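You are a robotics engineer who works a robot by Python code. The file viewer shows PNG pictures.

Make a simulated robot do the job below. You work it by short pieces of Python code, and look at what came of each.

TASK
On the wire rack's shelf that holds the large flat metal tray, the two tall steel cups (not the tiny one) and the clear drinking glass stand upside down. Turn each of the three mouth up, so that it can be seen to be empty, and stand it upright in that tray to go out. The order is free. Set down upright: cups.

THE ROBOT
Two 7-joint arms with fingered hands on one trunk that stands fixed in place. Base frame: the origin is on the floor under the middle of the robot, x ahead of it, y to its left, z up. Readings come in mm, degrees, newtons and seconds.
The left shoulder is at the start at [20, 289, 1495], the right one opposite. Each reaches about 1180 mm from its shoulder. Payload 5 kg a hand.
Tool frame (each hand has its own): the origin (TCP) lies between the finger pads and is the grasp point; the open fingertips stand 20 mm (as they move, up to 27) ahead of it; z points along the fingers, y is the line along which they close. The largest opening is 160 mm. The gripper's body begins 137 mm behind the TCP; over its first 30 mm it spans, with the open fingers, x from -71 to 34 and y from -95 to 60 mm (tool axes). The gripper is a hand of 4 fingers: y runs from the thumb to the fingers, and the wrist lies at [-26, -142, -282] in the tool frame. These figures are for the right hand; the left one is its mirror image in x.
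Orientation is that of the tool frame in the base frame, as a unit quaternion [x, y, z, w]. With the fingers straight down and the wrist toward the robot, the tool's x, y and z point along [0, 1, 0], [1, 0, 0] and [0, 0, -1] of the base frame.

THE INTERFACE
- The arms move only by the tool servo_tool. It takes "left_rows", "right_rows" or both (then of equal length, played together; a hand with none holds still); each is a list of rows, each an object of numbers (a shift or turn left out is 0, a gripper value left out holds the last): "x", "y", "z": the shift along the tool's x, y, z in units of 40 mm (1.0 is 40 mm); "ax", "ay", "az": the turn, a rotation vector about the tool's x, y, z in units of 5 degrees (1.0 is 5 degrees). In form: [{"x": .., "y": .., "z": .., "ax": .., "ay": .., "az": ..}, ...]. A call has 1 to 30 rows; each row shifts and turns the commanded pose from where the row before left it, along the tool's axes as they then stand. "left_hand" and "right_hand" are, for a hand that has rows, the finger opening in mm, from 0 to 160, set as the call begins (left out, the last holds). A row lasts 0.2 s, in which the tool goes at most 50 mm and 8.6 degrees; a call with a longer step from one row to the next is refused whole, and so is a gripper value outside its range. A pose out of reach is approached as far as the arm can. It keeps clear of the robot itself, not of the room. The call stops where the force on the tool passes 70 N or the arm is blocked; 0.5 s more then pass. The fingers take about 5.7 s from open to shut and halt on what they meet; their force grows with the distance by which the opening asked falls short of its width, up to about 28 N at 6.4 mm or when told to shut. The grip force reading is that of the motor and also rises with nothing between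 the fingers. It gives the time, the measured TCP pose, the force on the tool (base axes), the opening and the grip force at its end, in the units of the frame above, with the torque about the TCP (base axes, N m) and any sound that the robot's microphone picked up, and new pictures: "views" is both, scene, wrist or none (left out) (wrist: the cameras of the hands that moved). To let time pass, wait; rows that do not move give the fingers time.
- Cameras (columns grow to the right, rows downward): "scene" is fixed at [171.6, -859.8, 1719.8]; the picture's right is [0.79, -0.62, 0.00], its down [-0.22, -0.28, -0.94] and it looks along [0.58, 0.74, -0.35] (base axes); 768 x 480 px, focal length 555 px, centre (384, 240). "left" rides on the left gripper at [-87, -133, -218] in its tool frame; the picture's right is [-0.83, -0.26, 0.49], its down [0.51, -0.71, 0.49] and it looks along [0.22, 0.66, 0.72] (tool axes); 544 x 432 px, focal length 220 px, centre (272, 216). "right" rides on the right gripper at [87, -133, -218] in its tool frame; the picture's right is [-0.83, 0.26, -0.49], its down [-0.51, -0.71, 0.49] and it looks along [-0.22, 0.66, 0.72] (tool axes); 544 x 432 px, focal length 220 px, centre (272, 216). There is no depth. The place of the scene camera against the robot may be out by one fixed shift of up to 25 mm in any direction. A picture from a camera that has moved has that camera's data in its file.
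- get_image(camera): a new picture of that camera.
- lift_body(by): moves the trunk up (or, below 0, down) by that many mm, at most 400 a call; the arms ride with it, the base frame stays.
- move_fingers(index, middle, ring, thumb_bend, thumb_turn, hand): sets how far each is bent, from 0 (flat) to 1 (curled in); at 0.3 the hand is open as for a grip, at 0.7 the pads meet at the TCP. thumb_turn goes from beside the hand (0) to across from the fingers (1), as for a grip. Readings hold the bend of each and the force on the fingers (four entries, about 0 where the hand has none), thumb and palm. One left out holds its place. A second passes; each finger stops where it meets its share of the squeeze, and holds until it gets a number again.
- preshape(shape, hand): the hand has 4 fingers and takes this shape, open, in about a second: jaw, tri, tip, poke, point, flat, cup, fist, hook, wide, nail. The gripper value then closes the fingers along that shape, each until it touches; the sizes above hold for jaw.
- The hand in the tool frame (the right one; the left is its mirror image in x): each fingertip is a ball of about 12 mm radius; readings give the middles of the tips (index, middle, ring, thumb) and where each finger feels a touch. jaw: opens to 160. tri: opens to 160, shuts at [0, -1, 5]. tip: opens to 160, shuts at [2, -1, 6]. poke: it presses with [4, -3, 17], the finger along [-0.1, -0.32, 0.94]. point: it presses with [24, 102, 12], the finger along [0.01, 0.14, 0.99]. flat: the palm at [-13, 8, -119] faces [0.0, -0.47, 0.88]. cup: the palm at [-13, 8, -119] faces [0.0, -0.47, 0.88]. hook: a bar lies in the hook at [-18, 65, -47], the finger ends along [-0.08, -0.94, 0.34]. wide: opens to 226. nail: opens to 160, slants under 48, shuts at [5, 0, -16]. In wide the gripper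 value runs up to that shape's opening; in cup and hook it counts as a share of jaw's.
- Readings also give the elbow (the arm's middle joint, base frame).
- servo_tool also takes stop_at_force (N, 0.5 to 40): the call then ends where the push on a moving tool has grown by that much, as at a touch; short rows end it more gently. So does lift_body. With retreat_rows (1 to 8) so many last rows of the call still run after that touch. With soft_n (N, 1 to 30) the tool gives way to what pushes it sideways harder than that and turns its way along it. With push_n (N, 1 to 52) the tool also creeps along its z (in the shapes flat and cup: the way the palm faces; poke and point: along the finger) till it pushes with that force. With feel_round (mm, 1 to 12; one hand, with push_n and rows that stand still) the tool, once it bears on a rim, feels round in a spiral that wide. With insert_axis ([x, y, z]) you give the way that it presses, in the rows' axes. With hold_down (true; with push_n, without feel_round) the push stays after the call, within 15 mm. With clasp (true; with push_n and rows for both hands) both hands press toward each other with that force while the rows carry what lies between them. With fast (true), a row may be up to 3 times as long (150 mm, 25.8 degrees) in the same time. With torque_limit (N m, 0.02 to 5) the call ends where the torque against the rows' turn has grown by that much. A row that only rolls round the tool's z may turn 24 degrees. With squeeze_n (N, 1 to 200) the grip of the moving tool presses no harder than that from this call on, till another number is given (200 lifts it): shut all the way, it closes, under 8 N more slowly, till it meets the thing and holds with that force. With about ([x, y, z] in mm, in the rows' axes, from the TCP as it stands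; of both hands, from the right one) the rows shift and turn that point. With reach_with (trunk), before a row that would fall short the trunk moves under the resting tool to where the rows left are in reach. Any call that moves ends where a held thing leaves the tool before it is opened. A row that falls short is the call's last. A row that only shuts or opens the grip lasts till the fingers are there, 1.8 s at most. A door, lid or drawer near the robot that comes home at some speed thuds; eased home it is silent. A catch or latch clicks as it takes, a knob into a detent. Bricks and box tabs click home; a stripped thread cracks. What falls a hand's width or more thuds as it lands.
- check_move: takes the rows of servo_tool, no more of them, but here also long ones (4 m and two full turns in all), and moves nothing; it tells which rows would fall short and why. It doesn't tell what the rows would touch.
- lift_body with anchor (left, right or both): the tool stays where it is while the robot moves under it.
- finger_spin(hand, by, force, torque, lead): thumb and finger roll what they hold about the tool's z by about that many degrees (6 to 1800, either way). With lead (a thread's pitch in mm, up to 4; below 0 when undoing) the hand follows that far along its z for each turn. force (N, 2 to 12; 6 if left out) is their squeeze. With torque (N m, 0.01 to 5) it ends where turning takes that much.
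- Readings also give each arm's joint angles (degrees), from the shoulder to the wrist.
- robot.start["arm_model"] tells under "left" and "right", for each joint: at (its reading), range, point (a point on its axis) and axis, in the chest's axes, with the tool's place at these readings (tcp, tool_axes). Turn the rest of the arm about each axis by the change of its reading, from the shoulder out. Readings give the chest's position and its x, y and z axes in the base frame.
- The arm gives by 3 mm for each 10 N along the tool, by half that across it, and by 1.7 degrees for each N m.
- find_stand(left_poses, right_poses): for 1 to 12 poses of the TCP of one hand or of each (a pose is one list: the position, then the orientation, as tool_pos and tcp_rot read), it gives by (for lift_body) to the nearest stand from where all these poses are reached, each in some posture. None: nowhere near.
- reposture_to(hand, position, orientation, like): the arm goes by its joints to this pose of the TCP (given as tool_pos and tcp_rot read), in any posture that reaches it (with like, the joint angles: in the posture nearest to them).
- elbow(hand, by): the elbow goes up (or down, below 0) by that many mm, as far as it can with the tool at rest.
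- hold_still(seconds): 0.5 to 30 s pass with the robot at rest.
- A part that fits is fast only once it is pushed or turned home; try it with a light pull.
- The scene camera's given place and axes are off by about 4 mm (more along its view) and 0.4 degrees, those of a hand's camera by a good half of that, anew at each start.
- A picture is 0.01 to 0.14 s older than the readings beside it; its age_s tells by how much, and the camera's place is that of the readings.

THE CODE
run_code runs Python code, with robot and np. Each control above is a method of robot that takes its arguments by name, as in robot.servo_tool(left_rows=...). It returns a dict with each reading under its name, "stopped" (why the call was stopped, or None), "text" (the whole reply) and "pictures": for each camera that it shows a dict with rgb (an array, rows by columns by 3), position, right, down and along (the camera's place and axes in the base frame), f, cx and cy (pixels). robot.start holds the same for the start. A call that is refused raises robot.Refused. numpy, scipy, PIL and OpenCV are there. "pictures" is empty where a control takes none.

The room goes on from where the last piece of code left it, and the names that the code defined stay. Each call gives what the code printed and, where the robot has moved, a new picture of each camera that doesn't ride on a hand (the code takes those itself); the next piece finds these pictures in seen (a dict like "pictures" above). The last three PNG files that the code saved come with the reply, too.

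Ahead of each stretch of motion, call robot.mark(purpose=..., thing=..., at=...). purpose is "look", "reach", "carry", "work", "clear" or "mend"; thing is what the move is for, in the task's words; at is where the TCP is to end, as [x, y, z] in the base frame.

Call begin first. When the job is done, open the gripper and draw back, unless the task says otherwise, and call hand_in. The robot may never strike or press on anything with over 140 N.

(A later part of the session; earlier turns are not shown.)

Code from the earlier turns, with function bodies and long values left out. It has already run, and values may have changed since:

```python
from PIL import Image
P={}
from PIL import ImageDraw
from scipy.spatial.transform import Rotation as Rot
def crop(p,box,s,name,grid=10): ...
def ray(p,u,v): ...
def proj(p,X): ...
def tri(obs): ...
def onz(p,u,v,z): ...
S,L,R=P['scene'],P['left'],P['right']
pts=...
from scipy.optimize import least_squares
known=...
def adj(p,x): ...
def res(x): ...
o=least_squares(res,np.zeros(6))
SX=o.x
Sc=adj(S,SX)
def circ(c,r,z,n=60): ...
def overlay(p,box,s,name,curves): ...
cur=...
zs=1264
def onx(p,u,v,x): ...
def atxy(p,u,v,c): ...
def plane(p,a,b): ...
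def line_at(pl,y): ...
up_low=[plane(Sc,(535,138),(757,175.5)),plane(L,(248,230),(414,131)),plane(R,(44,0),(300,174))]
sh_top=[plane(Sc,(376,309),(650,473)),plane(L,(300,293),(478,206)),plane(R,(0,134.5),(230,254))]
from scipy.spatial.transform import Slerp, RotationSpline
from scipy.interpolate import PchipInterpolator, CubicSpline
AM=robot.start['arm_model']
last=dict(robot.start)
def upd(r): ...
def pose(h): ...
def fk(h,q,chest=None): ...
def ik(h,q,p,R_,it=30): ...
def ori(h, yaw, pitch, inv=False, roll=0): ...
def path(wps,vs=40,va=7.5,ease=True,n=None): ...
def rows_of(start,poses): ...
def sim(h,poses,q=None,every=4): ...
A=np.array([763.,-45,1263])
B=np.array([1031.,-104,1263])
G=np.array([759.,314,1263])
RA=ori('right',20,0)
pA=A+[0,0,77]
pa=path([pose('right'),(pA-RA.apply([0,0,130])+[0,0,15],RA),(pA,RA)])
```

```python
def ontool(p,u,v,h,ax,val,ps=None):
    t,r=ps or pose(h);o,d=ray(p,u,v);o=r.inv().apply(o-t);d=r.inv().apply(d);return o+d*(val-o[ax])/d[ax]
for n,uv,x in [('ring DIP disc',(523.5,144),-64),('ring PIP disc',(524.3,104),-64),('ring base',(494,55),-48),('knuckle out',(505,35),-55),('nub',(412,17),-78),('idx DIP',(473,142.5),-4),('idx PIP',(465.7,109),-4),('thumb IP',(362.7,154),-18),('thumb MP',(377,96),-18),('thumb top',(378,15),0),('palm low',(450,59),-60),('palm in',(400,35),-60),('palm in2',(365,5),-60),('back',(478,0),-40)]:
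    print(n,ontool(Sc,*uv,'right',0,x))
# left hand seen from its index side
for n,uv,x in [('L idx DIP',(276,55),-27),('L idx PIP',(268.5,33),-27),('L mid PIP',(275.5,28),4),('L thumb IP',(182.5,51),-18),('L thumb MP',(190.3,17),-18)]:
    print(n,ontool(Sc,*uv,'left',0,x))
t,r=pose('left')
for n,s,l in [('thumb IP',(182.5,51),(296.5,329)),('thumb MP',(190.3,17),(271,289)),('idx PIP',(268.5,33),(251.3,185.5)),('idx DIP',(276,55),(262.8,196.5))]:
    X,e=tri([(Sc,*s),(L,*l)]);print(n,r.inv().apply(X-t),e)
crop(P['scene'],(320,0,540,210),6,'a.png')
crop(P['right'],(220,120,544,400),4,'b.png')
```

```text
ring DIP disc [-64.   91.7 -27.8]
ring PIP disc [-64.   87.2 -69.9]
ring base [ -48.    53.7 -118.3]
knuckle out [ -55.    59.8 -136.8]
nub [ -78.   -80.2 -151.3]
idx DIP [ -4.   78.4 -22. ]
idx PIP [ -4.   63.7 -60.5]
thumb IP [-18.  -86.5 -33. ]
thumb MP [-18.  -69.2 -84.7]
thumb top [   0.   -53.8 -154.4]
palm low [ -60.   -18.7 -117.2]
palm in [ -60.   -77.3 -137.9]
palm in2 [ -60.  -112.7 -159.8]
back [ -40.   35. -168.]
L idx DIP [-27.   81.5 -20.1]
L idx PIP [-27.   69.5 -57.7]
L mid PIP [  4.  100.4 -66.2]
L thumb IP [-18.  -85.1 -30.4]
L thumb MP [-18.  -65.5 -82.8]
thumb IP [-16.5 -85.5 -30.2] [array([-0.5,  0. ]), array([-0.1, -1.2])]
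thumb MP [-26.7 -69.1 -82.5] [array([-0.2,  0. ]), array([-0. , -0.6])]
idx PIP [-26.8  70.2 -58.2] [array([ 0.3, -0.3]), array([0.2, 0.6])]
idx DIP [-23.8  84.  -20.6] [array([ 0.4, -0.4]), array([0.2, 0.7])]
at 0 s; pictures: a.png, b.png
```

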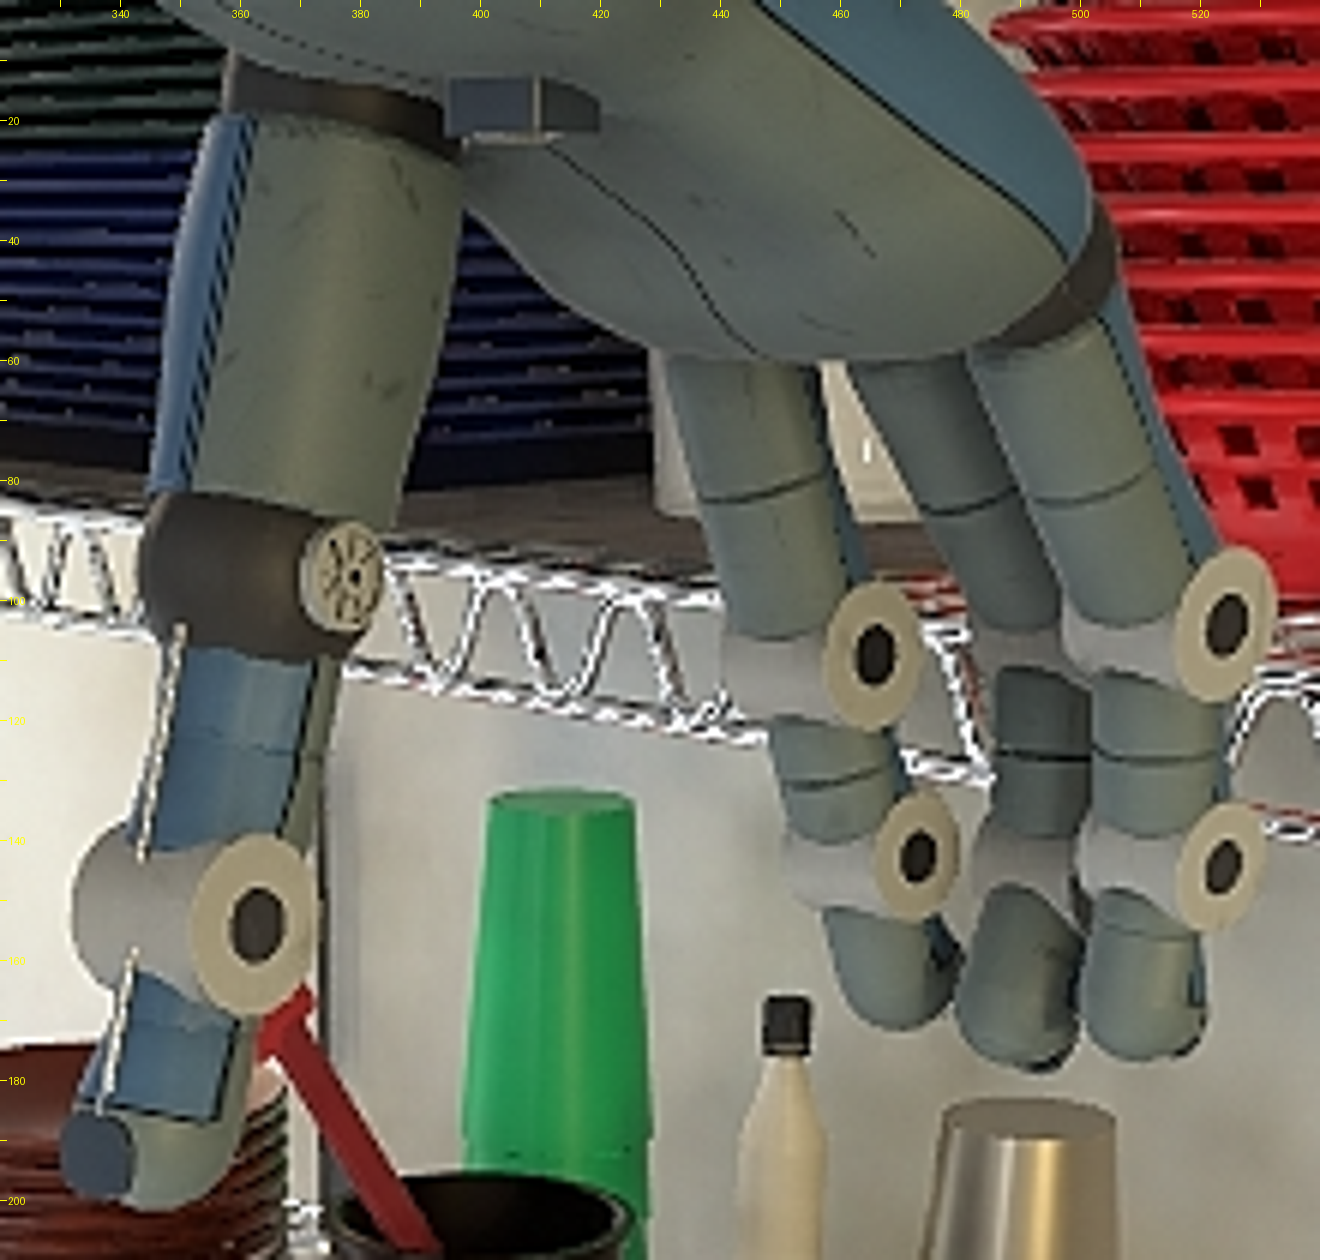

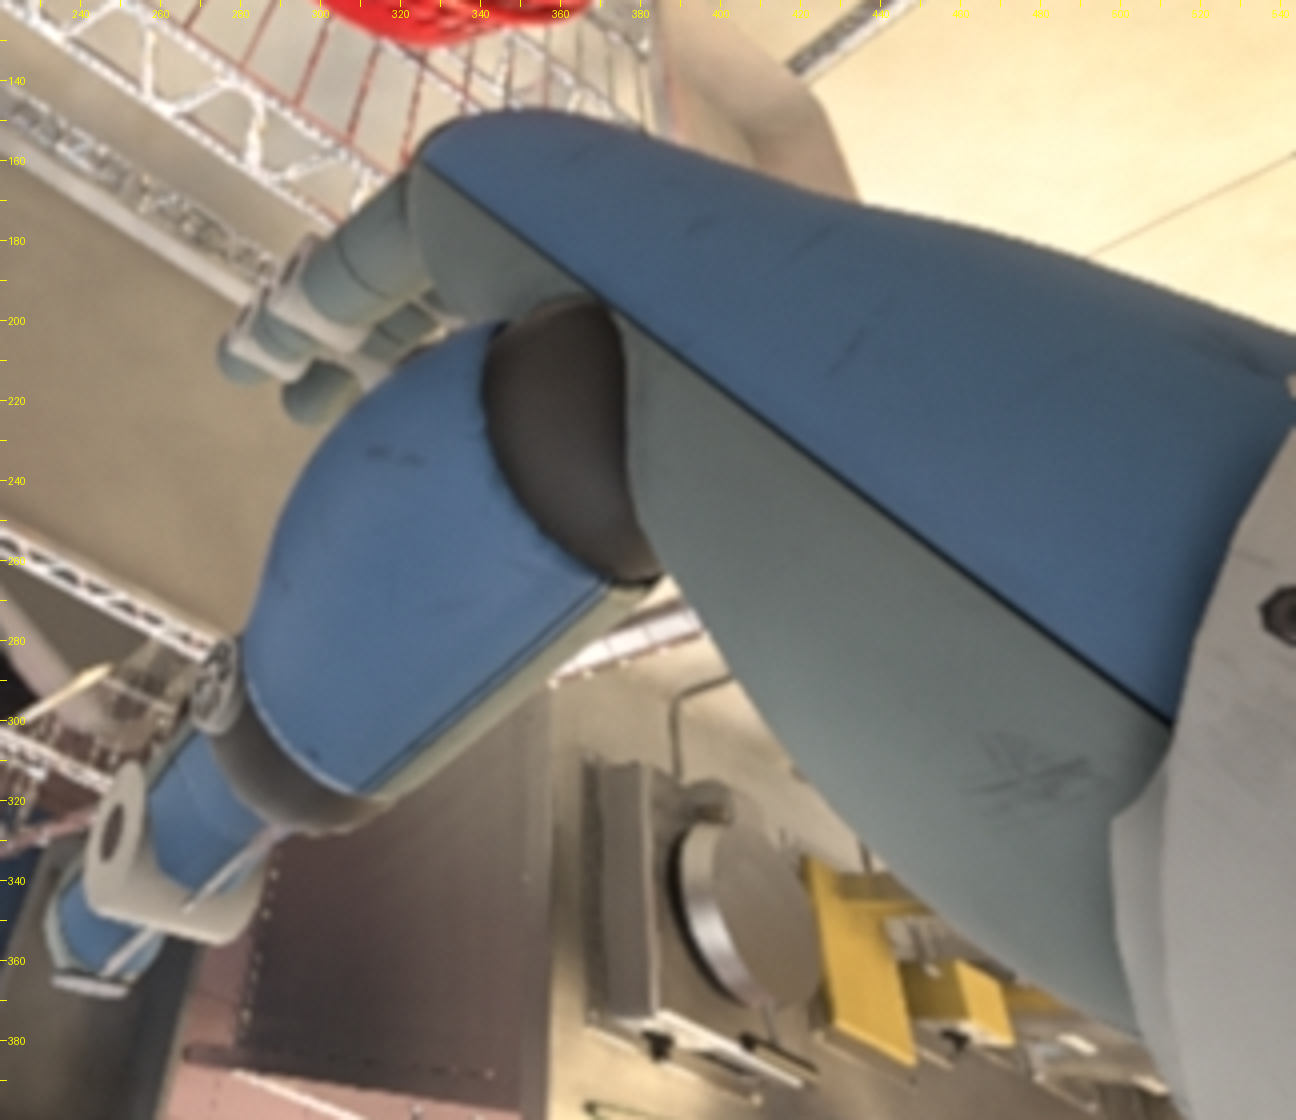

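```python
def seg(a,b,r0,r1=None,n=5):
    a=np.array(a,float);b=np.array(b,float);r1=r0 if r1 is None else r1
    return [np.r_[a+(b-a)*s,r0+(r1-r0)*s] for s in np.linspace(0,1,n)]
def hand_model(h,w,ringw=None):
    out=[];nm=[]
    def fing(name,js,rad,tipy):
        js=np.array(js,float);b=js[0];v=js[-1]-b;Ln=np.hypot(v[1],v[2])
        a=np.arcsin(v[1]/Ln)-np.arcsin((tipy-b[1])/Ln)
        js=b+Rot.from_rotvec([a,0,0]).apply(js-b)
        for i in range(3):
            s=seg(js[i],js[i+1],rad[i],rad[i+1]);out.extend(s);nm.extend([name]*len(s))
    fing('index',[(11,38,-115),(11,68,-58),(11,82,-21),(11,92,5)],[18,17,15.5,13],w/2+12)
    fing('middle',[(-19,50,-120),(-19,100,-66),(-19,97,-22),(-19,92,6)],[18,17,15.5,13],w/2+12)
    fing('ring',[(-48,48,-125),(-48,87,-70),(-48,92,-28),(-48,93,0)],[18,17,16,13],(w if ringw is None else ringw)/2+13)
    fing('thumb',[(0,-54,-154),(0,-69,-83),(0,-86,-30),(0,-93,3)],[32,26,19,14],-w/2-13)
    for x in(-48,-20,7):
        for a,b in [((x,30,-135),(x,-70,-200)),((x,10,-135),(x,-63,-165))]:
            s=seg(a,b,32,n=6);out.extend(s);nm.extend(['palm']*6)
    s=seg((-26,-90,-215),(-26,-142,-282),54,60,4);out.extend(s);nm.extend(['wrist']*4)
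    s=seg((30,-115,-225),(87,-133,-218),25,28,3);out.extend(s);nm.extend(['cam']*3)
    out=np.array(out)
    if h=='left':out[:,0]*=-1
    return out,np.array(nm)
def sd_cyl(c,r0,r1,z0,z1):
    def f(X):
        r=r0+(r1-r0)*np.clip((X[:,2]-z0)/(z1-z0),0,1)
        a=np.hypot(X[:,0]-c[0],X[:,1]-c[1])-r;b=np.maximum(z0-X[:,2],X[:,2]-z1)
        return np.minimum(np.maximum(a,b),0)+np.hypot(np.maximum(a,0),np.maximum(b,0))
    return f
def sd_box(lo,hi):
    lo=np.array(lo);hi=np.array(hi)
    def f(X):
        q=np.maximum(lo-X,X-hi);return np.linalg.norm(np.maximum(q,0),axis=1)+np.minimum(q.max(1),0)
    return f
OB={'shelf':sd_box((688,-700,1228),(1100,459,1263)),'upper':sd_box((688,-700,1606),(1100,459,2100)),
'postL':sd_cyl((697,459),15,15,0,2200),'postR':sd_cyl((688,-702),15,15,0,2200),'wall':sd_box((1110,-2000,0),(1300,2000,2500)),
'rimF':sd_box((688,-632,1263),(702,-174,1289)),'rimL':sd_box((688,-188,1263),(1018,-174,1289)),'rimB':sd_box((1002,-632,1263),(1018,-174,1289)),'rimR':sd_box((688,-634,1263),(1018,-620,1289)),'floor':sd_box((700,-622,1263),(1005,-186,1266)),
'tiny':sd_cyl((735,52),25,18,1263,1308),'pot':sd_cyl((886,20),50,54,1263,1390),'spat':sd_box((770,0,1440),(850,45,1505)),'bowls':sd_cyl((813,158),77,77,1300,1420),'bottle':sd_cyl((1007,-8),17,17,1263,1454),'green':sd_cyl((1025,138),42,34,1263,1504),
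'sprayR':sd_box((640,243,1230),(742,275,1290)),'sprayY':sd_box((640,345,1230),(742,385,1292)),'sprayB':sd_box((625,215,980),(730,410,1200)),
'A':sd_cyl(A,45,31,1263,1403),'B':sd_cyl(B,45,32,1263,1425),'G':sd_cyl(G,34,28,1263,1347)}
def clear(h,p,r,w,q=None,ringw=None,extra=None,skip=()):
    M,nm=hand_model(h,w,ringw)
    if extra is not None: M=np.r_[M,extra];nm=np.r_[nm,['held']*len(extra)]
    X=r.apply(M[:,:3])+p;rad=M[:,3]
    if q is not None:
        t,_,pts,_=fk(h,q);s=np.array(seg(pts[5],pts[3],60,80,10));X=np.r_[X,s[:,:3]];rad=np.r_[rad,s[:,3]];nm=np.r_[nm,['fore']*10]
    o={}
    for k,f in OB.items():
        if k in skip: continue
        d=f(X)-rad;i=d.argmin();o[k]=(round(float(d[i]),1),str(nm[i]))
    return o
def low(o,n=5):return sorted(o.items(),key=lambda kv:kv[1][0])[:n]
def clear_path(h,poses,w,q=None,n=6,**kw):
    q=np.array(last[h+'_joint angles']) if q is None else q;best={}
    for i,(p,r) in enumerate(poses):
        q,e=ik(h,q,p,r)
        for k,v in clear(h,p,r,w,q,**kw).items():
            if k not in best or v[0]<best[k][0]:best[k]=v+(i,)
    return low(best,n)
for yaw in(15,20,25,30):
    for th,hh in((0,77),(5,74),(8,72)):
        r=ori('right',yaw,th);print('A',yaw,th,hh,low(clear('right',A+[0,0,hh]-r.apply([0,0,4]),r,105),4))
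for yaw in(35,45,55):
    for th,hh in((6,96),(12,89)):
        r=ori('right',yaw,th);print('B',yaw,th,hh,low(clear('right',B+[0,0,hh]-r.apply([0,0,4]),r,100),5))
for yaw in(-20,-10,0,10):
    for th,hh in((5,140-74),(6,161-96),(12,161-89)):
        r=ori('right',yaw,-th,True);print('place',yaw,th,hh,low(clear('right',np.array([752,-520,1266+hh])-r.apply([0,0,4]),r,100),3))
def sols(h,p,r,n=60,seed=0):
    rng=np.random.default_rng(seed);rg=np.array(AM[h]['range']);o=[]
    for _ in range(n):
        q,e=ik(h,rng.uniform(rg[:,0],rg[:,1])*.7,p,r,60)
        if e<2e-3:o.append((fk(h,q)[2][3],q))
    o.sort(key=lambda a:a[0][2]);return o
for nme,p,r in[('A',A+[0,0,74],ori('right',22,5)),('plA',np.array([752,-540,1332]),ori('right',0,-5,True)),('plB',np.array([752,-390,1338]),ori('right',0,-12,True)),('B',B+[0,0,89],ori('right',45,12))]:
    o=sols('right',p,r);print(nme,len(o))
    for e,q in o[::max(1,len(o)//9)]:print('  ',e.round(0),q.round(0))
```

```text
A 15 0 77 [('A', (10.5, 'ring')), ('shelf', (11.7, 'ring')), ('tiny', (21.2, 'thumb')), ('rimL', (22.8, 'ring'))]
A 15 5 74 [('A', (10.1, 'ring')), ('shelf', (12.4, 'ring')), ('tiny', (19.2, 'thumb')), ('rimL', (22.2, 'ring'))]
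A 15 8 72 [('A', (10.0, 'ring')), ('shelf', (11.1, 'ring')), ('tiny', (17.7, 'thumb')), ('rimL', (22.0, 'ring'))]
A 20 0 77 [('A', (10.5, 'ring')), ('shelf', (11.5, 'ring')), ('rimL', (19.2, 'ring')), ('rimF', (20.5, 'ring'))]
A 20 5 74 [('A', (10.1, 'ring')), ('shelf', (12.4, 'ring')), ('rimL', (18.3, 'ring')), ('rimF', (19.3, 'ring'))]
A 20 8 72 [('A', (10.0, 'ring')), ('shelf', (11.1, 'ring')), ('tiny', (17.7, 'thumb')), ('rimL', (17.9, 'ring'))]
A 25 0 77 [('A', (10.5, 'ring')), ('shelf', (11.5, 'ring')), ('rimF', (14.3, 'ring')), ('rimL', (14.3, 'ring'))]
A 25 5 74 [('A', (10.1, 'ring')), ('shelf', (12.4, 'ring')), ('rimF', (14.2, 'ring')), ('rimL', (14.2, 'ring'))]
A 25 8 72 [('A', (10.0, 'ring')), ('shelf', (11.1, 'ring')), ('rimF', (14.5, 'ring')), ('rimL', (14.5, 'ring'))]
A 30 0 77 [('rimF', (7.4, 'ring')), ('rimL', (7.4, 'ring')), ('shelf', (10.0, 'palm')), ('A', (10.5, 'ring'))]
A 30 5 74 [('rimF', (7.4, 'ring')), ('rimL', (7.4, 'ring')), ('A', (10.1, 'ring')), ('shelf', (12.4, 'ring'))]
A 30 8 72 [('rimF', (8.6, 'ring')), ('rimL', (8.6, 'ring')), ('A', (10.0, 'ring')), ('shelf', (11.1, 'ring'))]
B 35 6 96 [('rimL', (5.3, 'palm')), ('B', (8.8, 'index')), ('rimB', (11.7, 'ring')), ('bottle', (12.4, 'thumb')), ('A', (17.5, 'wrist'))]
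B 35 12 89 [('B', (8.0, 'index')), ('rimB', (10.6, 'ring')), ('rimL', (11.1, 'ring')), ('bottle', (12.4, 'thumb')), ('A', (18.4, 'wrist'))]
B 45 6 96 [('rimL', (7.1, 'palm')), ('B', (8.8, 'index')), ('rimB', (13.6, 'ring')), ('wall', (14.0, 'index')), ('rimF', (18.3, 'wrist'))]
B 45 12 89 [('B', (8.0, 'index')), ('wall', (13.4, 'index')), ('rimB', (15.1, 'ring')), ('rimL', (17.3, 'palm')), ('bottle', (21.3, 'thumb'))]
B 55 6 96 [('wall', (8.6, 'index')), ('B', (8.8, 'index')), ('rimL', (13.4, 'palm')), ('rimB', (14.6, 'palm')), ('floor', (27.8, 'palm'))]
B 55 12 89 [('B', (8.0, 'index')), ('wall', (8.1, 'index')), ('rimB', (18.9, 'ring')), ('rimL', (24.3, 'palm')), ('shelf', (28.4, 'ring'))]
place -20 5 66 [('rimF', (6.9, 'index')), ('floor', (31.5, 'index')), ('shelf', (32.9, 'index'))]
place -20 6 65 [('rimF', (4.4, 'index')), ('floor', (29.3, 'index')), ('shelf', (30.4, 'index'))]
place -20 12 72 [('rimF', (2.5, 'index')), ('floor', (26.8, 'index')), ('shelf', (27.4, 'index'))]
place -10 5 66 [('rimF', (8.5, 'index')), ('floor', (32.4, 'index')), ('shelf', (34.5, 'index'))]
place -10 6 65 [('rimF', (6.3, 'index')), ('floor', (30.1, 'index')), ('shelf', (32.1, 'index'))]
place -10 12 72 [('rimF', (5.0, 'index')), ('floor', (29.5, 'index')), ('shelf', (29.6, 'index'))]
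place 0 5 66 [('rimF', (9.4, 'index')), ('rimR', (32.7, 'thumb')), ('floor', (33.2, 'index'))]
place 0 6 65 [('rimF', (7.2, 'index')), ('rimR', (31.2, 'thumb')), ('floor', (31.2, 'index'))]
place 0 12 72 [('rimF', (6.4, 'index')), ('rimR', (30.8, 'thumb')), ('floor', (31.8, 'index'))]
place 10 5 66 [('rimF', (10.1, 'index')), ('rimR', (22.0, 'thumb')), ('floor', (34.4, 'index'))]
place 10 6 65 [('rimF', (8.2, 'index')), ('rimR', (20.2, 'thumb')), ('floor', (32.5, 'index'))]
place 10 12 72 [('rimF', (6.4, 'thumb')), ('rimR', (18.8, 'thumb')), ('shelf', (31.9, 'thumb'))]
A 18
   [ 182. -215. 1085.] [ 18.  -7. 147. 113. 126. -66. 127.]
   [ 182. -215. 1085.] [ 18.  -7. 147. 113. 126. -66. 127.]
   [ 268. -328. 1125.] [ 31.   8. 132. 113. -46.  83. -39.]
   [ 360. -410. 1229.] [ 50.  20. 111. 113. 148. -98. 160.]
   [ 387. -425. 1277.] [  58.   22.  102.  113.  155. -102.  167.]
   [ 444. -421. 1436.] [ 83.  21.  75. 113.  -4. 108.  12.]
   [ 454. -342. 1595.] [106.  10.  51. 114.  19. 105.  39.]
   [ 354. -102. 1730.] [ 130.  -23.   22.  113. -133.  -80. -104.]
   [ 354. -102. 1730.] [130. -23.  22. 114.  47.  80.  76.]
plA 30
   [ 237. -411. 1123.] [  27.   13. -137.   98.   80.   86.   32.]
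   [ 378. -293. 1226.] [  52.   -4. -110.   98.   51.  115.   19.]
   [  70. -731. 1436.] [ 18.  83. 147.  98.  24. -31. 142.]
   [  84. -733. 1478.] [ 80.  86.  80.  98.  39. -34. 131.]
   [  93. -732. 1501.] [ -66.   96. -138.   98.   45.  -37.  126.]
   [ 109. -727. 1535.] [133.  80.  18.  98.  55. -41. 120.]
   [ 126. -720. 1563.] [ 138.   75.    9.   98. -119.   45.  -63.]
   [ 201. -669. 1650.] [139.  58.  -8.  98. -99.  63. -71.]
   [ 406. -442. 1665.] [ 117.   17.  -39.   98.  121. -109.  118.]
   [ 366. -498. 1690.] [124.  26. -31.  98. 111. -99. 113.]
plB 32
   [ 194. -318. 1084.] [  19.    1. -147.  111.   78.   73.   29.]
   [ 313. -171. 1177.] [  40.  -19. -121.  111.   59.  103.   17.]
   [ 104. -712. 1374.] [ 24.  74. 140. 111.  50. -19. 104.]
   [ 137. -721. 1463.] [ 78.  79.  78. 111.  73. -31.  88.]
   [ 147. -719. 1485.] [ 93.  77.  61. 111.  76. -35.  86.]
   [ 172. -709. 1531.] [114.  72.  35. 111.  83. -42.  84.]
   [ 173. -709. 1533.] [ -66.  108. -146.  111.  -97.   43.  -96.]
   [ 175. -708. 1536.] [ -65.  108. -147.  111.   84.  -43.   84.]
   [ 232. -665. 1617.] [128.  58.  10. 111. -86.  59. -96.]
   [ 423. -361. 1679.] [118.   7. -28. 111. -50. 111. -76.]
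   [ 382. -454. 1702.] [124.  20. -18. 111. 118. -98.  95.]
B 21
   [ 382. -375. 1246.] [ 52.  14. 147.  75.   1.  39. -65.]
   [ 403. -448. 1326.] [ 64.  25. 121.  75.   1.  39. -37.]
   [ 422. -475. 1427.] [ 80.  29.  92.  75.   1.  39. -11.]
   [ 436. -454. 1529.] [97. 26. 63. 75.  1. 38. 15.]
   [ 413. -126. 1638.] [114. -23. -22.  75.  -1.  39. 113.]
   [ 417. -146. 1648.] [115. -20. -17.  75.  -1.  39. 107.]
   [ 418. -153. 1652.] [116. -19. -15.  75.  -1.  39. 105.]
   [ 423. -179. 1660.] [117. -15.  -9.  75.  -1.  39.  99.]
   [ 424. -185. 1661.] [117. -14.  -8.  75.  -1.  38.  97.]
   [ 434. -265. 1666.] [117.  -2.   8.  75.  -1.  38.  77.]
   [ 433. -252. 1668.] [117.  -4.   6.  75.  -1.  38.  80.]
at 0 s; pictures: none, as the robot has not moved
```

```python
print('back rail',onz(Sc,510,253,1263),onz(Sc,712,329,1263),onz(Sc,430,222,1263))
RA=ori('right',23,4);pA=A+[0,0,74]-RA.apply([0,0,4])
preA=pA-RA.apply([0,0,85])+[0,0,35]
o=sols('right',preA,RA,120)
for e,q in o:
    if q[5]>0:print(e.round(0),q.round(0))
q0=np.array(last['right_joint angles'])
q1,e=ik('right',[45,18,115,120,-32,98,-20],preA,RA);print(q1,e)
for s in np.linspace(0,1,13):
    q=q0+(q1-q0)*s;t,r,pts,_=fk('right',q);print(round(s,2),t.round(0),q[5].round(),low(clear('right',t,r,160,q),2))
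```

```text
back rail [1093.4 -116.7 1263. ] [1092.2 -546.  1263. ] [1099.   152.5 1263. ]
[ 130. -215. 1068.] [ 11.  -7. 147. 129. -53.  68. -63.]
[ 205. -316. 1089.] [ 21.   6. 137. 129. -49.  82. -51.]
[ 302. -416. 1171.] [ 39.  20. 121. 129. -39.  99. -34.]
[ 335. -442. 1217.] [ 47.  24. 113. 129. -34. 104. -27.]
[ 343. -447. 1229.] [ 49.  25. 111. 129. -33. 105. -25.]
[ 408. -471. 1364.] [ 71.  28.  89. 129. -17. 115.  -4.]
[ 411. -471. 1373.] [ 73.  28.  88. 129. -16. 115.  -2.]
[ 420. -309. 1697.] [120.   6.  42. 129.  30. 108.  55.]
[ 312. -101. 1780.] [139. -23.  25. 129.  48.  84.  84.]
[ 312. -101. 1780.] [139. -23.  25. 129.  48.  84.  84.]
[ 312. -101. 1780.] [139. -23.  25. 129.  48.  84.  84.]
[ 312. -101. 1780.] [139. -23.  25. 129.  48.  84.  84.]
[ 312. -101. 1780.] [139. -23.  25. 129.  48.  84.  84.]
[ 312. -101. 1780.] [139. -23.  25. 129.  48.  84.  84.]
[ 312. -101. 1780.] [139. -23.  25. 129.  48.  84.  84.]
[ 312. -101. 1780.] [139. -23.  25. 129.  48.  84.  84.]
[ 46.1  23.9 113.4 129.1 -34.5 103.8 -27.4] 3.821739988460426e-05
0.0 [ 540. -410. 1594.] -82.0 [('upper', (30.8, 'middle')), ('postR', (219.6, 'ring'))]
0.08 [ 581. -302. 1568.] -66.0 [('upper', (-7.1, 'middle')), ('A', (256.9, 'index'))]
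0.17 [ 598. -190. 1546.] -51.0 [('upper', (-22.1, 'ring')), ('spat', (162.8, 'index'))]
0.25 [ 596.  -82. 1533.] -35.0 [('upper', (-15.7, 'ring')), ('spat', (92.6, 'ring'))]
0.33 [ 580.   13. 1536.] -20.0 [('upper', (0.6, 'ring')), ('spat', (98.5, 'ring'))]
0.42 [ 562.   86. 1553.] -4.0 [('upper', (19.1, 'ring')), ('spat', (149.1, 'ring'))]
0.5 [ 552.  132. 1582.] 11.0 [('upper', (29.5, 'ring')), ('spat', (175.7, 'palm'))]
0.58 [ 559.  149. 1611.] 27.0 [('upper', (22.4, 'ring')), ('spat', (172.4, 'palm'))]
0.67 [ 583.  137. 1627.] 42.0 [('upper', (-3.7, 'ring')), ('spat', (154.7, 'palm'))]
0.75 [ 622.  100. 1616.] 57.0 [('upper', (-40.2, 'ring')), ('spat', (123.7, 'ring'))]
0.83 [ 662.   47. 1571.] 73.0 [('upper', (-26.2, 'index')), ('spat', (55.5, 'ring'))]
0.92 [ 687.  -16. 1489.] 88.0 [('A', (47.2, 'ring')), ('upper', (75.5, 'index'))]
1.0 [ 681.  -80. 1378.] 104.0 [('rimF', (27.3, 'ring')), ('rimL', (27.3, 'ring'))]
at 0 s; pictures: none, as the robot has not moved
```

```python
import time
def _rod(a,th):
    K=np.array([[0,-a[2],a[1]],[a[2],0,-a[0]],[-a[1],a[0],0]]);return np.eye(3)+np.sin(th)*K+(1-np.cos(th))*K@K
_AX={h:np.array(AM[h]['axis'])/np.linalg.norm(AM[h]['axis'],axis=1)[:,None] for h in AM};_PT={h:np.array(AM[h]['point']) for h in AM}
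_CC=Rot.from_rotvec([0.0005,0.0047,0]).as_matrix()
def fk(h,q):
    m=AM[h];Rm=np.eye(3);t=np.zeros(3);pts=[];axs=[];dq=np.radians(np.array(q)-m['at'])
    for i in range(7):
        a=_AX[h][i];p=_PT[h][i];pts.append(Rm@p+t);axs.append(Rm@a);Ri=_rod(a,dq[i]);t=t+Rm@(p-Ri@p);Rm=Rm@Ri
    C=_CC@np.array(last['chest axes']).T;c=np.array(last['chest position'])+[8.5,-2.3,-2.7]
    return C@(Rm@np.array(m['tcp'])+t)+c,Rot.from_matrix(C@Rm@np.array(m['tool_axes']).T),np.array(pts)@C.T+c,np.array(axs)@C.T
def ik(h,q,p,R_,it=20):
    q=np.array(q,float);rg=np.array(AM[h]['range'])
    for _ in range(it):
        t,r,pts,axs=fk(h,q)
        e=np.r_[(p-t)/400,(R_*r.inv()).as_rotvec()]
        if np.linalg.norm(e)<3e-4:break
        J=np.r_[np.cross(axs,t-pts).T/400,axs.T]
        for _2 in range(3):
            dq=np.degrees(J.T@np.linalg.solve(J@J.T+1e-3*np.eye(6),e))
            bad=((q<=rg[:,0])&(dq<0))|((q>=rg[:,1])&(dq>0))
            if not bad.any():break
            J[:,bad]=0
        dq*=min(1,20/np.abs(dq).max())
        q=np.clip(q+dq,rg[:,0],rg[:,1])
    return q,np.linalg.norm(e)
for h in AM:print(fk(h,last[h+'_joint angles'])[0]-last[h+'_tool_pos'])
def smooth_path(wps,vs=40,va=7.5,n=None,blend=2.0):
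    # polyline in position and rotation with rounded corners
    ps=np.array([w[0] for w in wps],float);rs=Rot.concatenate([w[1] for w in wps])
    d=[max(np.linalg.norm(ps[i+1]-ps[i])/vs,np.degrees((rs[i].inv()*rs[i+1]).magnitude())/va,1e-3) for i in range(len(ps)-1)]
    t=np.r_[0,np.cumsum(d)];tt=np.linspace(0,t[-1],500)
    Q=Slerp(t,rs)(tt).as_quat()
    for i in range(1,len(Q)):
        if Q[i]@Q[i-1]<0:Q[i]*=-1
    V=np.c_[np.stack([np.interp(tt,t,ps[:,k]) for k in range(3)],1),Q];W=V.copy()
    f=lambda x:np.array([np.interp(x,tt,V[:,k]) for k in range(7)])
    for i in range(1,len(ps)-1):
        b=min(blend,d[i-1]/2,d[i]/2);m=np.abs(tt-t[i])<b;s=((tt[m]-t[i]+b)/(2*b))[:,None]
        W[m]=(1-s)**2*f(t[i]-b)+2*s*(1-s)*f(t[i])+s**2*f(t[i]+b)
    rr=Rot.from_quat(W[:,3:])
    c=np.r_[0,np.cumsum(np.maximum(np.linalg.norm(np.diff(W[:,:3],axis=0),axis=1)/vs,np.degrees((rr[:-1].inv()*rr[1:]).magnitude())/va))]
    N=n or int(np.ceil(c[-1]+1.4));w=np.ones(N)
    if N>=4:w[0]=w[-1]=.5;w[1]=w[-2]=.8
    s=np.cumsum(w)/w.sum()*c[-1]
    O=np.stack([np.interp(s,c,W[:,k]) for k in range(7)],1)
    return [(o[:3],Rot.from_quat(o[3:])) for o in O]
print('bench',tri([(L,431,281),(R,126,266)]))
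RA=ori('right',25,4);pA=A+[0,0,74]-RA.apply([0,0,4])
preA=pA-RA.apply([0,0,80])+[0,0,35]
t0=time.time();cands=[]
for vp in([540,-180,1420],[570,-150,1400],[540,-220,1380]):
  for yaw in(75,90):
    for pit in(15,30,45):
        via=(np.array(vp,float),ori('right',yaw,pit))
        pa=smooth_path([pose('right'),via,(preA,RA)]);q=q0;Q=[];E=0
        for p,r in pa:q,e=ik('right',q,p,r);Q.append(q);E=max(E,e)
        Q=np.array(Q)
        c=robot.check_move(right_rows=rows_of(pose('right'),pa))['text'].split('\n')[0] if len(pa)<=30 else 'long'
        print(vp,yaw,pit,len(pa),q.round(0),'err',round(E,3),'maxstep',np.abs(np.diff(Q,axis=0)).max().round(),'j4',Q[:,3].max().round(),'|',c[:150])
print(time.time()-t0)
```

```text
[0.3 0.5 0.5]
[-1.  -0.3 -0.4]
bench (array([ 673.8, -144.8,  862. ]), [array([-0.8, -1.5]), array([-1.3,  1.2])])
[540, -180, 1420] 75 15 18 [  87.   32.   96.  133. -164. -112.  172.] err 0.3 maxstep 80.0 j4 144.0 | right hand would fall short: row 11, 12, 13, 14, 15, 16, 17, 18 (row 11: joint 4 at its end (1 is at the shoulder); short by 18.0 mm and 5.0 degrees; 
[540, -180, 1420] 75 30 17 [  87.   32.   96.  133. -164. -112.  172.] err 0.3 maxstep 81.0 j4 144.0 | right hand would fall short: row 10, 11, 12, 13, 14, 15, 16, 17 (row 10: joint 4 at its end (1 is at the shoulder); short by 26.0 mm and 8.0 degrees; 
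[540, -180, 1420] 75 45 17 [  87.   32.   96.  133. -164. -112.  172.] err 0.3 maxstep 20.0 j4 144.0 | right hand would fall short: row 9, 10, 11, 12, 13, 14, 15, 16, 17 (row 9: joint 4 at its end (1 is at the shoulder); short by 13.0 mm and 4.0 degrees
[540, -180, 1420] 90 15 20 [  87.   32.   96.  133. -164. -112.  172.] err 0.3 maxstep 57.0 j4 144.0 | right hand would fall short: row 14, 15, 16, 17, 18, 19, 20 (row 14: joint 3, 4, 5 at its end (1 is at the shoulder); short by 6.0 mm and 3.0 degrees;
[540, -180, 1420] 90 30 19 [  87.   32.   96.  133. -164. -112.  172.] err 0.305 maxstep 50.0 j4 144.0 | right hand would fall short: row 13, 14, 15, 16, 17, 18, 19 (row 13: joint 4, 5 at its end (1 is at the shoulder); short by 18.0 mm and 7.0 degrees; a
[540, -180, 1420] 90 45 19 [  87.   32.   96.  133. -164. -112.  172.] err 0.3 maxstep 62.0 j4 144.0 | right hand would fall short: row 12, 13, 14, 15, 16, 17, 18, 19 (row 12: joint 4 at its end (1 is at the shoulder); short by 12.0 mm and 5.0 degrees; 
[570, -150, 1400] 75 15 18 [  87.   32.   96.  133. -164. -112.  172.] err 0.3 maxstep 65.0 j4 144.0 | right hand would fall short: row 12, 13, 14, 15, 16, 17, 18 (row 12: joint 4, 5 at its end (1 is at the shoulder); short by 10.0 mm and 3.0 degrees; a
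[570, -150, 1400] 75 30 17 [  87.   32.   96.  133. -164. -112.  172.] err 0.3 maxstep 67.0 j4 144.0 | right hand would fall short: row 10, 11, 12, 13, 14, 15, 16, 17 (row 10: joint 4 at its end (1 is at the shoulder); short by 4.0 mm and 1.0 degrees; a
[570, -150, 1400] 75 45 18 [  87.   32.   96.  133. -164. -112.  172.] err 0.3 maxstep 20.0 j4 144.0 | right hand would fall short: row 11, 12, 13, 14, 15, 16, 17, 18 (row 11: joint 4 at its end (1 is at the shoulder); short by 6.0 mm and 3.0 degrees; a
[570, -150, 1400] 90 15 20 [  87.   32.   96.  133. -164. -112.  172.] err 0.3 maxstep 62.0 j4 142.0 | every row is in reach
[570, -150, 1400] 90 30 19 [  87.   32.   96.  133. -164. -112.  172.] err 0.3 maxstep 66.0 j4 144.0 | right hand would fall short: row 14, 15, 16, 17, 18, 19 (row 14: joint 3, 4, 5 at its end (1 is at the shoulder); short by 14.0 mm and 7.0 degrees; an
[570, -150, 1400] 90 45 19 [  87.   32.   96.  133. -164. -112.  172.] err 0.3 maxstep 60.0 j4 144.0 | right hand would fall short: row 13, 14, 15, 16, 17, 18, 19 (row 13: joint 4, 5 at its end (1 is at the shoulder); short by 3.0 mm and 2.0 degrees; an
[540, -220, 1380] 75 15 18 [ 170.  147.    3.  144. -164.  -43.  110.] err 0.657 maxstep 38.0 j4 144.0 | right hand would fall short: row 12, 13, 14, 15, 16, 17, 18 (row 12: joint 1, 4, 5 at its end (1 is at the shoulder); short by 31.0 mm and 7.0 degrees
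[540, -220, 1380] 75 30 17 [  87.   32.   96.  133. -164. -112.  172.] err 0.3 maxstep 62.0 j4 144.0 | right hand would fall short: row 10, 11, 12, 13, 14, 15, 16, 17 (row 10: joint 4 at its end (1 is at the shoulder); short by 18.0 mm and 5.0 degrees; 
[540, -220, 1380] 75 45 17 [  87.   32.   96.  133. -164. -112.  172.] err 0.3 maxstep 56.0 j4 144.0 | right hand would fall short: row 9, 10, 11, 12, 13, 14, 15, 16, 17 (row 9: joint 4 at its end (1 is at the shoulder); short by 14.0 mm and 4.0 degrees
[540, -220, 1380] 90 15 20 [  87.   32.   96.  133. -164. -112.  172.] err 0.3 maxstep 107.0 j4 144.0 | right hand would fall short: row 12, 16, 17, 18, 19, 20 (row 12: the arm can't take that pose from this posture; short by 24.0 mm and 7.0 degrees; ano
[540, -220, 1380] 90 30 19 [  87.   32.   96.  133. -164. -112.  172.] err 0.3 maxstep 65.0 j4 144.0 | right hand would fall short: row 13, 14, 15, 16, 17, 18, 19 (row 13: joint 4, 5 at its end (1 is at the shoulder); short by 8.0 mm and 3.0 degrees; an
[540, -220, 1380] 90 45 19 [  87.   32.   96.  133. -164. -112.  172.] err 0.3 maxstep 70.0 j4 144.0 | right hand would fall short: row 12, 13, 14, 15, 16, 17, 18, 19 (row 12: joint 4 at its end (1 is at the shoulder); short by 9.0 mm and 4.0 degrees; a
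4.863173484802246
at 0 s; pictures: scene
```

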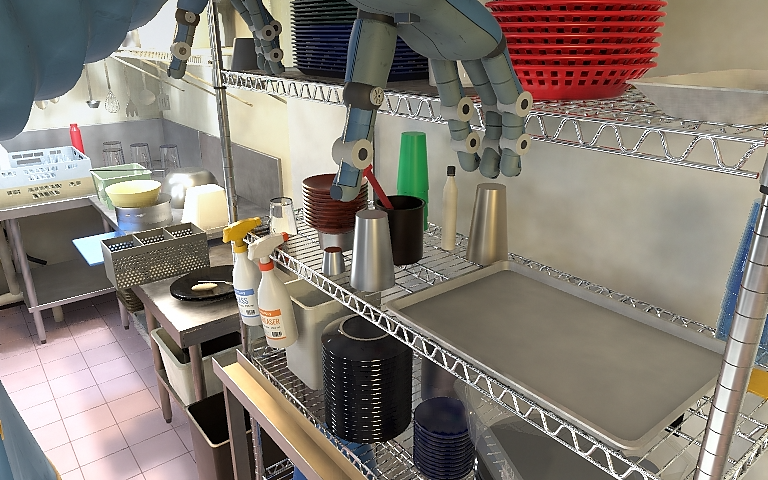

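```python
def simQ(h,pa,q=None,sub=2):
    q=np.array(last[h+'_joint angles']) if q is None else q;Q=[q];E=0
    for p,r in pa:q,e=ik(h,q,p,r);Q.append(q);E=max(E,e)
    return np.array(Q),E
for vp in([560,-150,1400],[560,-160,1460],[560,-220,1440],[560,-100,1440]):
  for yaw in(90,97,105,112):
    for pit in(0,10,20):
        via=(np.array(vp,float),ori('right',yaw,pit))
        pa=smooth_path([pose('right'),via,(preA,RA)]);Q,E=simQ('right',pa)
        c=robot.check_move(right_rows=rows_of(pose('right'),pa))['text'].split('\n')[0] if len(pa)<=30 else 'long'
        print(vp,yaw,pit,len(pa),Q[-1,4:].round(0),'err',round(E,3),'step',np.abs(np.diff(Q,axis=0)).max().round(),'j4',Q[:,3].max().round(),'|',c.replace('right hand would fall short','')[:90])
```

```text
[560, -150, 1400] 90 0 22 [-37.  97. -34.] err 0.0 step 48.0 j4 142.0 | every row is in reach
[560, -150, 1400] 90 10 21 [ 16. 113.  39.] err 0.0 step 25.0 j4 143.0 | every row is in reach
[560, -150, 1400] 90 20 20 [-164. -112.  172.] err 0.3 step 57.0 j4 143.0 | : row 14, 15, 16, 17, 18, 19, 20 (row 14: joint 3, 4, 5 at its end (1 is at the shoulder);
[560, -150, 1400] 97 0 23 [-43.  89. -44.] err 0.0 step 52.0 j4 142.0 | every row is in reach
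[560, -150, 1400] 97 10 21 [-11. 114.   3.] err 0.0 step 20.0 j4 142.0 | every row is in reach
[560, -150, 1400] 97 20 20 [ 19. 111.  43.] err 0.0 step 26.0 j4 143.0 | every row is in reach
[560, -150, 1400] 105 0 24 [-43.  88. -45.] err 0.0 step 54.0 j4 141.0 | every row is in reach
[560, -150, 1400] 105 10 23 [-32. 103. -25.] err 0.0 step 20.0 j4 142.0 | every row is in reach
[560, -150, 1400] 105 20 21 [  7. 115.  27.] err 0.0 step 15.0 j4 142.0 | every row is in reach
[560, -150, 1400] 112 0 25 [-43.  88. -45.] err 0.0 step 52.0 j4 140.0 | every row is in reach
[560, -150, 1400] 112 10 24 [-36.  99. -32.] err 0.0 step 25.0 j4 141.0 | every row is in reach
[560, -150, 1400] 112 20 23 [ -7. 115.   9.] err 0.0 step 14.0 j4 141.0 | every row is in reach
[560, -160, 1460] 90 0 22 [-12. 114.   2.] err 0.0 step 40.0 j4 144.0 | every row is in reach
[560, -160, 1460] 90 10 21 [ 20. 111.  45.] err 0.008 step 27.0 j4 144.0 | every row is in reach
[560, -160, 1460] 90 20 20 [-164. -112.  172.] err 0.3 step 56.0 j4 144.0 | : row 15, 16, 17, 18, 19, 20 (row 15: joint 3, 4, 5 at its end (1 is at the shoulder); sho
[560, -160, 1460] 97 0 23 [-41.  91. -41.] err 0.0 step 50.0 j4 143.0 | every row is in reach
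[560, -160, 1460] 97 10 21 [  9. 115.  29.] err 0.0 step 16.0 j4 143.0 | every row is in reach
[560, -160, 1460] 97 20 20 [ 25. 109.  51.] err 0.0 step 33.0 j4 144.0 | every row is in reach
[560, -160, 1460] 105 0 24 [-42.  90. -42.] err 0.0 step 47.0 j4 142.0 | every row is in reach
[560, -160, 1460] 105 10 23 [-12. 114.   2.] err 0.0 step 15.0 j4 143.0 | every row is in reach
[560, -160, 1460] 105 20 21 [ 17. 113.  40.] err 0.0 step 19.0 j4 143.0 | every row is in reach
[560, -160, 1460] 112 0 25 [-42.  90. -43.] err 0.0 step 45.0 j4 141.0 | every row is in reach
[560, -160, 1460] 112 10 24 [-21. 111. -10.] err 0.0 step 14.0 j4 142.0 | every row is in reach
[560, -160, 1460] 112 20 23 [  9. 115.  29.] err 0.0 step 15.0 j4 142.0 | every row is in reach
[560, -220, 1440] 90 0 22 [ 164. -114. -172.] err 0.073 step 71.0 j4 143.0 | : row 20, 22 (row 20: joint 5, 7 at its end (1 is at the shoulder); short by 22.0 mm and 8
[560, -220, 1440] 90 10 21 [ 17. 112.  41.] err 0.004 step 26.0 j4 144.0 | every row is in reach
[560, -220, 1440] 90 20 20 [-164. -112.  172.] err 0.3 step 57.0 j4 144.0 | : row 15, 16, 17, 18, 19, 20 (row 15: joint 3, 4, 5 at its end (1 is at the shoulder); sho
[560, -220, 1440] 97 0 23 [ 164. -114. -172.] err 0.073 step 61.0 j4 143.0 | every row is in reach
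[560, -220, 1440] 97 10 21 [-10. 115.   5.] err 0.0 step 18.0 j4 143.0 | every row is in reach
[560, -220, 1440] 97 20 20 [ 22. 110.  47.] err 0.0 step 32.0 j4 144.0 | every row is in reach
[560, -220, 1440] 105 0 24 [ 164. -114. -172.] err 0.073 step 63.0 j4 142.0 | every row is in reach
[560, -220, 1440] 105 10 23 [-28. 106. -20.] err 0.0 step 25.0 j4 142.0 | every row is in reach
[560, -220, 1440] 105 20 21 [ 14. 113.  36.] err 0.0 step 18.0 j4 143.0 | every row is in reach
[560, -220, 1440] 112 0 25 [ 164. -114. -172.] err 0.073 step 65.0 j4 141.0 | every row is in reach
[560, -220, 1440] 112 10 24 [-33. 102. -27.] err 0.0 step 28.0 j4 142.0 | every row is in reach
[560, -220, 1440] 112 20 23 [  7. 115.  27.] err 0.0 step 16.0 j4 142.0 | every row is in reach
[560, -100, 1440] 90 0 22 [ 12. 114.  34.] err 0.0 step 19.0 j4 143.0 | every row is in reach
[560, -100, 1440] 90 10 21 [-164. -112.  172.] err 0.3 step 54.0 j4 143.0 | : row 15, 16, 17, 18, 19, 20, 21 (row 15: joint 3, 4, 5 at its end (1 is at the shoulder);
[560, -100, 1440] 90 20 20 [-164. -112.  172.] err 0.3 step 61.0 j4 144.0 | : row 15, 16, 17, 18, 19, 20 (row 15: joint 3, 4, 5 at its end (1 is at the shoulder); sho
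[560, -100, 1440] 97 0 23 [-26. 108. -17.] err 0.0 step 30.0 j4 142.0 | every row is in reach
[560, -100, 1440] 97 10 21 [ 13. 114.  35.] err 0.0 step 19.0 j4 143.0 | every row is in reach
[560, -100, 1440] 97 20 20 [ 25. 109.  51.] err 0.0 step 26.0 j4 143.0 | every row is in reach
[560, -100, 1440] 105 0 24 [-40.  94. -38.] err 0.0 step 22.0 j4 141.0 | every row is in reach
[560, -100, 1440] 105 10 23 [ -8. 115.   8.] err 0.0 step 14.0 j4 142.0 | every row is in reach
[560, -100, 1440] 105 20 21 [ 16. 113.  39.] err 0.0 step 17.0 j4 142.0 | every row is in reach
[560, -100, 1440] 112 0 25 [-42.  91. -42.] err 0.0 step 22.0 j4 141.0 | every row is in reach
[560, -100, 1440] 112 10 24 [-18. 112.  -6.] err 0.0 step 13.0 j4 141.0 | every row is in reach
[560, -100, 1440] 112 20 23 [  7. 115.  27.] err 0.0 step 13.0 j4 142.0 | every row is in reach
at 0 s; pictures: scene
```

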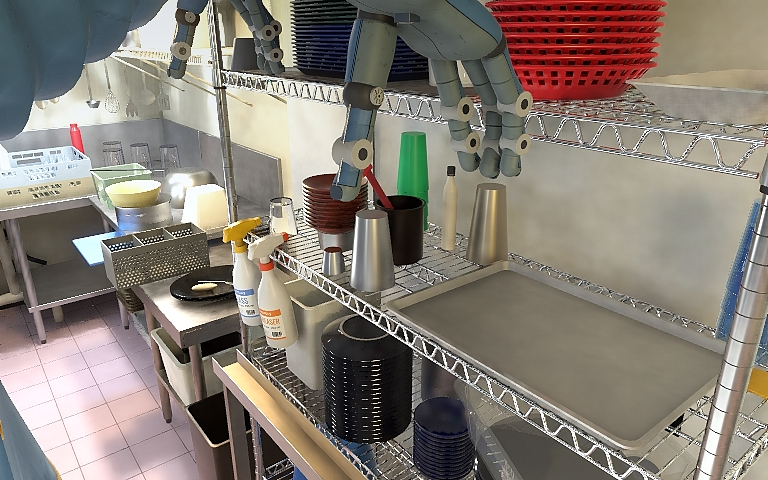

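```python
via=(np.array([560,-150,1420.]),ori('right',102,10))
pa=smooth_path([pose('right'),via,(preA,RA)])
print(len(pa),clear_path('right',pa,160))
def held_cup(base,hgt,r0,r1,p,r):
    s=np.array(seg(np.array(base)+[0,0,r0*.6],np.array(base)+[0,0,hgt-r1*.6],r0*1.17,r1*1.17,5));s[:,:3]=r.inv().apply(s[:,:3]-p);return s
RpA=ori('right',3,-4,True);ppA=np.array([755,-530,1266+66.])-RpA.apply([0,0,4])
wpsA=[(pA,RA),(pA+[-5,-5,45],RA),(np.array([690,-150,1425.]),ori('right',25,12,roll=-30)),(np.array([660,-320,1430.]),ori('right',18,20,roll=-90)),(np.array([700,-500,1405.]),ori('right',5,0,roll=-170)),(ppA+[0,0,35],RpA),(ppA,RpA)]
pb=smooth_path(wpsA)
Q,E=simQ('right',pa+[(pA,RA)]);print(Q[-1])
print(len(pb));sim('right',pb,Q[-1],3)
print(clear_path('right',pb[3:-2],75,Q[-1],extra=held_cup(A,140,45,31,pA,RA),skip=('A',)))
print(robot.check_move(right_rows=rows_of(pose('right'),pa[1::2]+[pa[-1]]+wpsA))['text'])
```

```text
22 [('upper', (15.7, 'middle', 2)), ('rimF', (26.9, 'ring', 21)), ('rimL', (26.9, 'ring', 21)), ('floor', (50.6, 'ring', 21)), ('shelf', (52.9, 'ring', 21)), ('A', (72.9, 'middle', 21))]
[ 66.5  25.2  92.4 116.5 -20.  102.5  -4.3]
28
0 [ 68.  26.  94. 118. -19. 103.  -6.] el [ 416. -453. 1335.] wr [ 440.  -39. 1350.] 
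3 [ 75.  36.  89. 130. -19. 103. -19.] el [ 395. -528. 1392.] wr [ 403. -114. 1382.] 
6 [ 82.  51.  80. 138. -26.  94. -33.] el [ 330. -619. 1444.] wr [ 375. -212. 1384.] 
9 [ 88.  67.  72. 140. -36.  74. -43.] el [ 231. -691. 1475.] wr [ 370. -313. 1379.] 
12 [ 93.  82.  69. 137. -49.  51. -50.] el [ 124. -729. 1485.] wr [ 371. -412. 1386.] 
15 [ 95.  89.  69. 131. -68.  36. -50.] el [  65. -738. 1483.] wr [ 383. -490. 1389.] 
18 [ 95.  93.  70. 124. -97.  28. -41.] el [  42. -739. 1482.] wr [ 401. -555. 1389.] 
21 [  95.   94.   72.  116. -129.   28.  -29.] el [  32. -740. 1483.] wr [ 418. -616. 1396.] 
24 [  94.   93.   74.  107. -152.   32.  -27.] el [  41. -740. 1484.] wr [ 440. -671. 1399.] 
27 [  90.   86.   71.   98. -146.   36.  -44.] el [  90. -735. 1481.] wr [ 476. -687. 1338.] 
[('rimF', (19.7, 'held', 22)), ('floor', (27.6, 'held', 22)), ('shelf', (30.6, 'held', 22)), ('rimL', (33.8, 'held', 1)), ('spat', (67.8, 'held', 0)), ('rimR', (70.0, 'thumb', 22))]
every row is in reach
right fingertips at the last pose, as now bent (base frame): [[749.0, -439.0, 1323.0], [748.0, -438.0, 1353.0], [740.0, -438.0, 1381.0], [756.0, -623.0, 1334.0]]
at 0 s; pictures: scene
```

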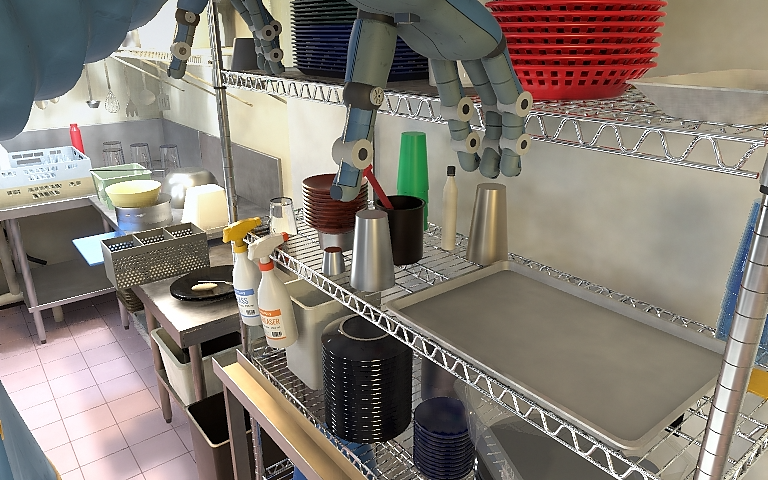

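```python
def show(r,hs=('right',)):
    print('t',r['time'],'stopped',r['stopped'],{k:v for k,v in r.items() if k not in robot.start and k!='pictures'},'chest',r.get('chest position'))
    for h in hs:
        print(h,{k[len(h)+1:]:v for k,v in r.items() if k.startswith(h+'_') and k in robot.start})
def go(h,poses,w=None,views='both',chk=True,**kw):
    rows=rows_of(pose(h),poses)
    if chk:
        c=robot.check_move(**{h+'_rows':rows})['text'].split('\n')[0]
        assert c.startswith('every row'),c
    a={h+'_rows':rows}
    if w is not None:a[h+'_hand']=w
    r=upd(robot.servo_tool(views=views,**a,**kw));show(r,(h,));return r
def save(p,name,s=2):
    im=Image.fromarray(p['rgb']);im.resize((im.width*s,im.height*s),Image.LANCZOS).save(name)
p0,r0=pose('right')
mid=(np.array([538,-335,1530.]),Slerp([0,1],Rot.concatenate([r0,via[1]]))(.28))
pa=smooth_path([pose('right'),mid,via,(preA,RA)])
print(len(pa),clear_path('right',pa,160));print(simQ('right',pa)[0][-1])
robot.mark(purpose='reach',thing='near tall steel cup',at=pA.tolist())
r=go('right',pa,106)
R1=r['pictures']['right'];S1=adj(r['pictures']['scene'],SX)
def cupc(c,r0,r1,hgt):return [circ(c,r0,c[2]),circ(c,r1,c[2]+hgt)]
def poly(pts,n=20):
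    pts=np.array(pts,float);return np.concatenate([np.linspace(pts[i],pts[i+1],n) for i in range(len(pts)-1)])
trayc=poly([(690,-176,1289),(1016,-176,1289),(1016,-632,1289),(690,-632,1289),(690,-176,1289)])
cur=cupc(A,45,30.5,140)+cupc(B,45,31.5,161)+cupc(G,34,27.5,84)+cupc((735,52,1263),23,18,45)+[trayc]
overlay(R1,(0,0,544,432),3,'a.png',cur)
```

```text
22 [('upper', (22.0, 'middle', 0)), ('rimF', (26.9, 'ring', 21)), ('rimL', (26.9, 'ring', 21)), ('floor', (50.6, 'ring', 21)), ('shelf', (52.9, 'ring', 21)), ('A', (72.9, 'middle', 21))]
[ 66.7  29.6  93.8 130.4 -20.1 111.1  -8.7]
t 5.4 stopped None {"right joints allow a turn about the tool's z of": [210.0, -280.0]} chest [10.7, 0.5, 1494.5]
right {'tool_pos': [686.3, -81.1, 1375.5], 'tcp_rot': [0.715, 0.159, 0.665, -0.147], 'wrist_force': [0.4, 0.2, -0.4], 'torque': [-0.01, -0.01, -0.02], 'width': 108.4, 'finger_force': 0.0, 'shape': 'jaw', 'bend': [0.44, 0.44, 0.43, 0.42, 0.99], 'finger forces': [0.0, 0.0, 0.0, 0.0, 0.1, 0.1], 'fingertips': [[11.4, 64.9, 6.1], [-18.5, 65.1, 6.2], [-48.7, 66.6, 0.9], [0.0, -66.5, 5.2]], 'joint angles': [71.2, 30.2, 89.2, 130.8, -17.1, 112.5, -4.4], 'elbow': [400.3, -487.1, 1364.0]}
at 5 s; pictures: scene, a.png
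```

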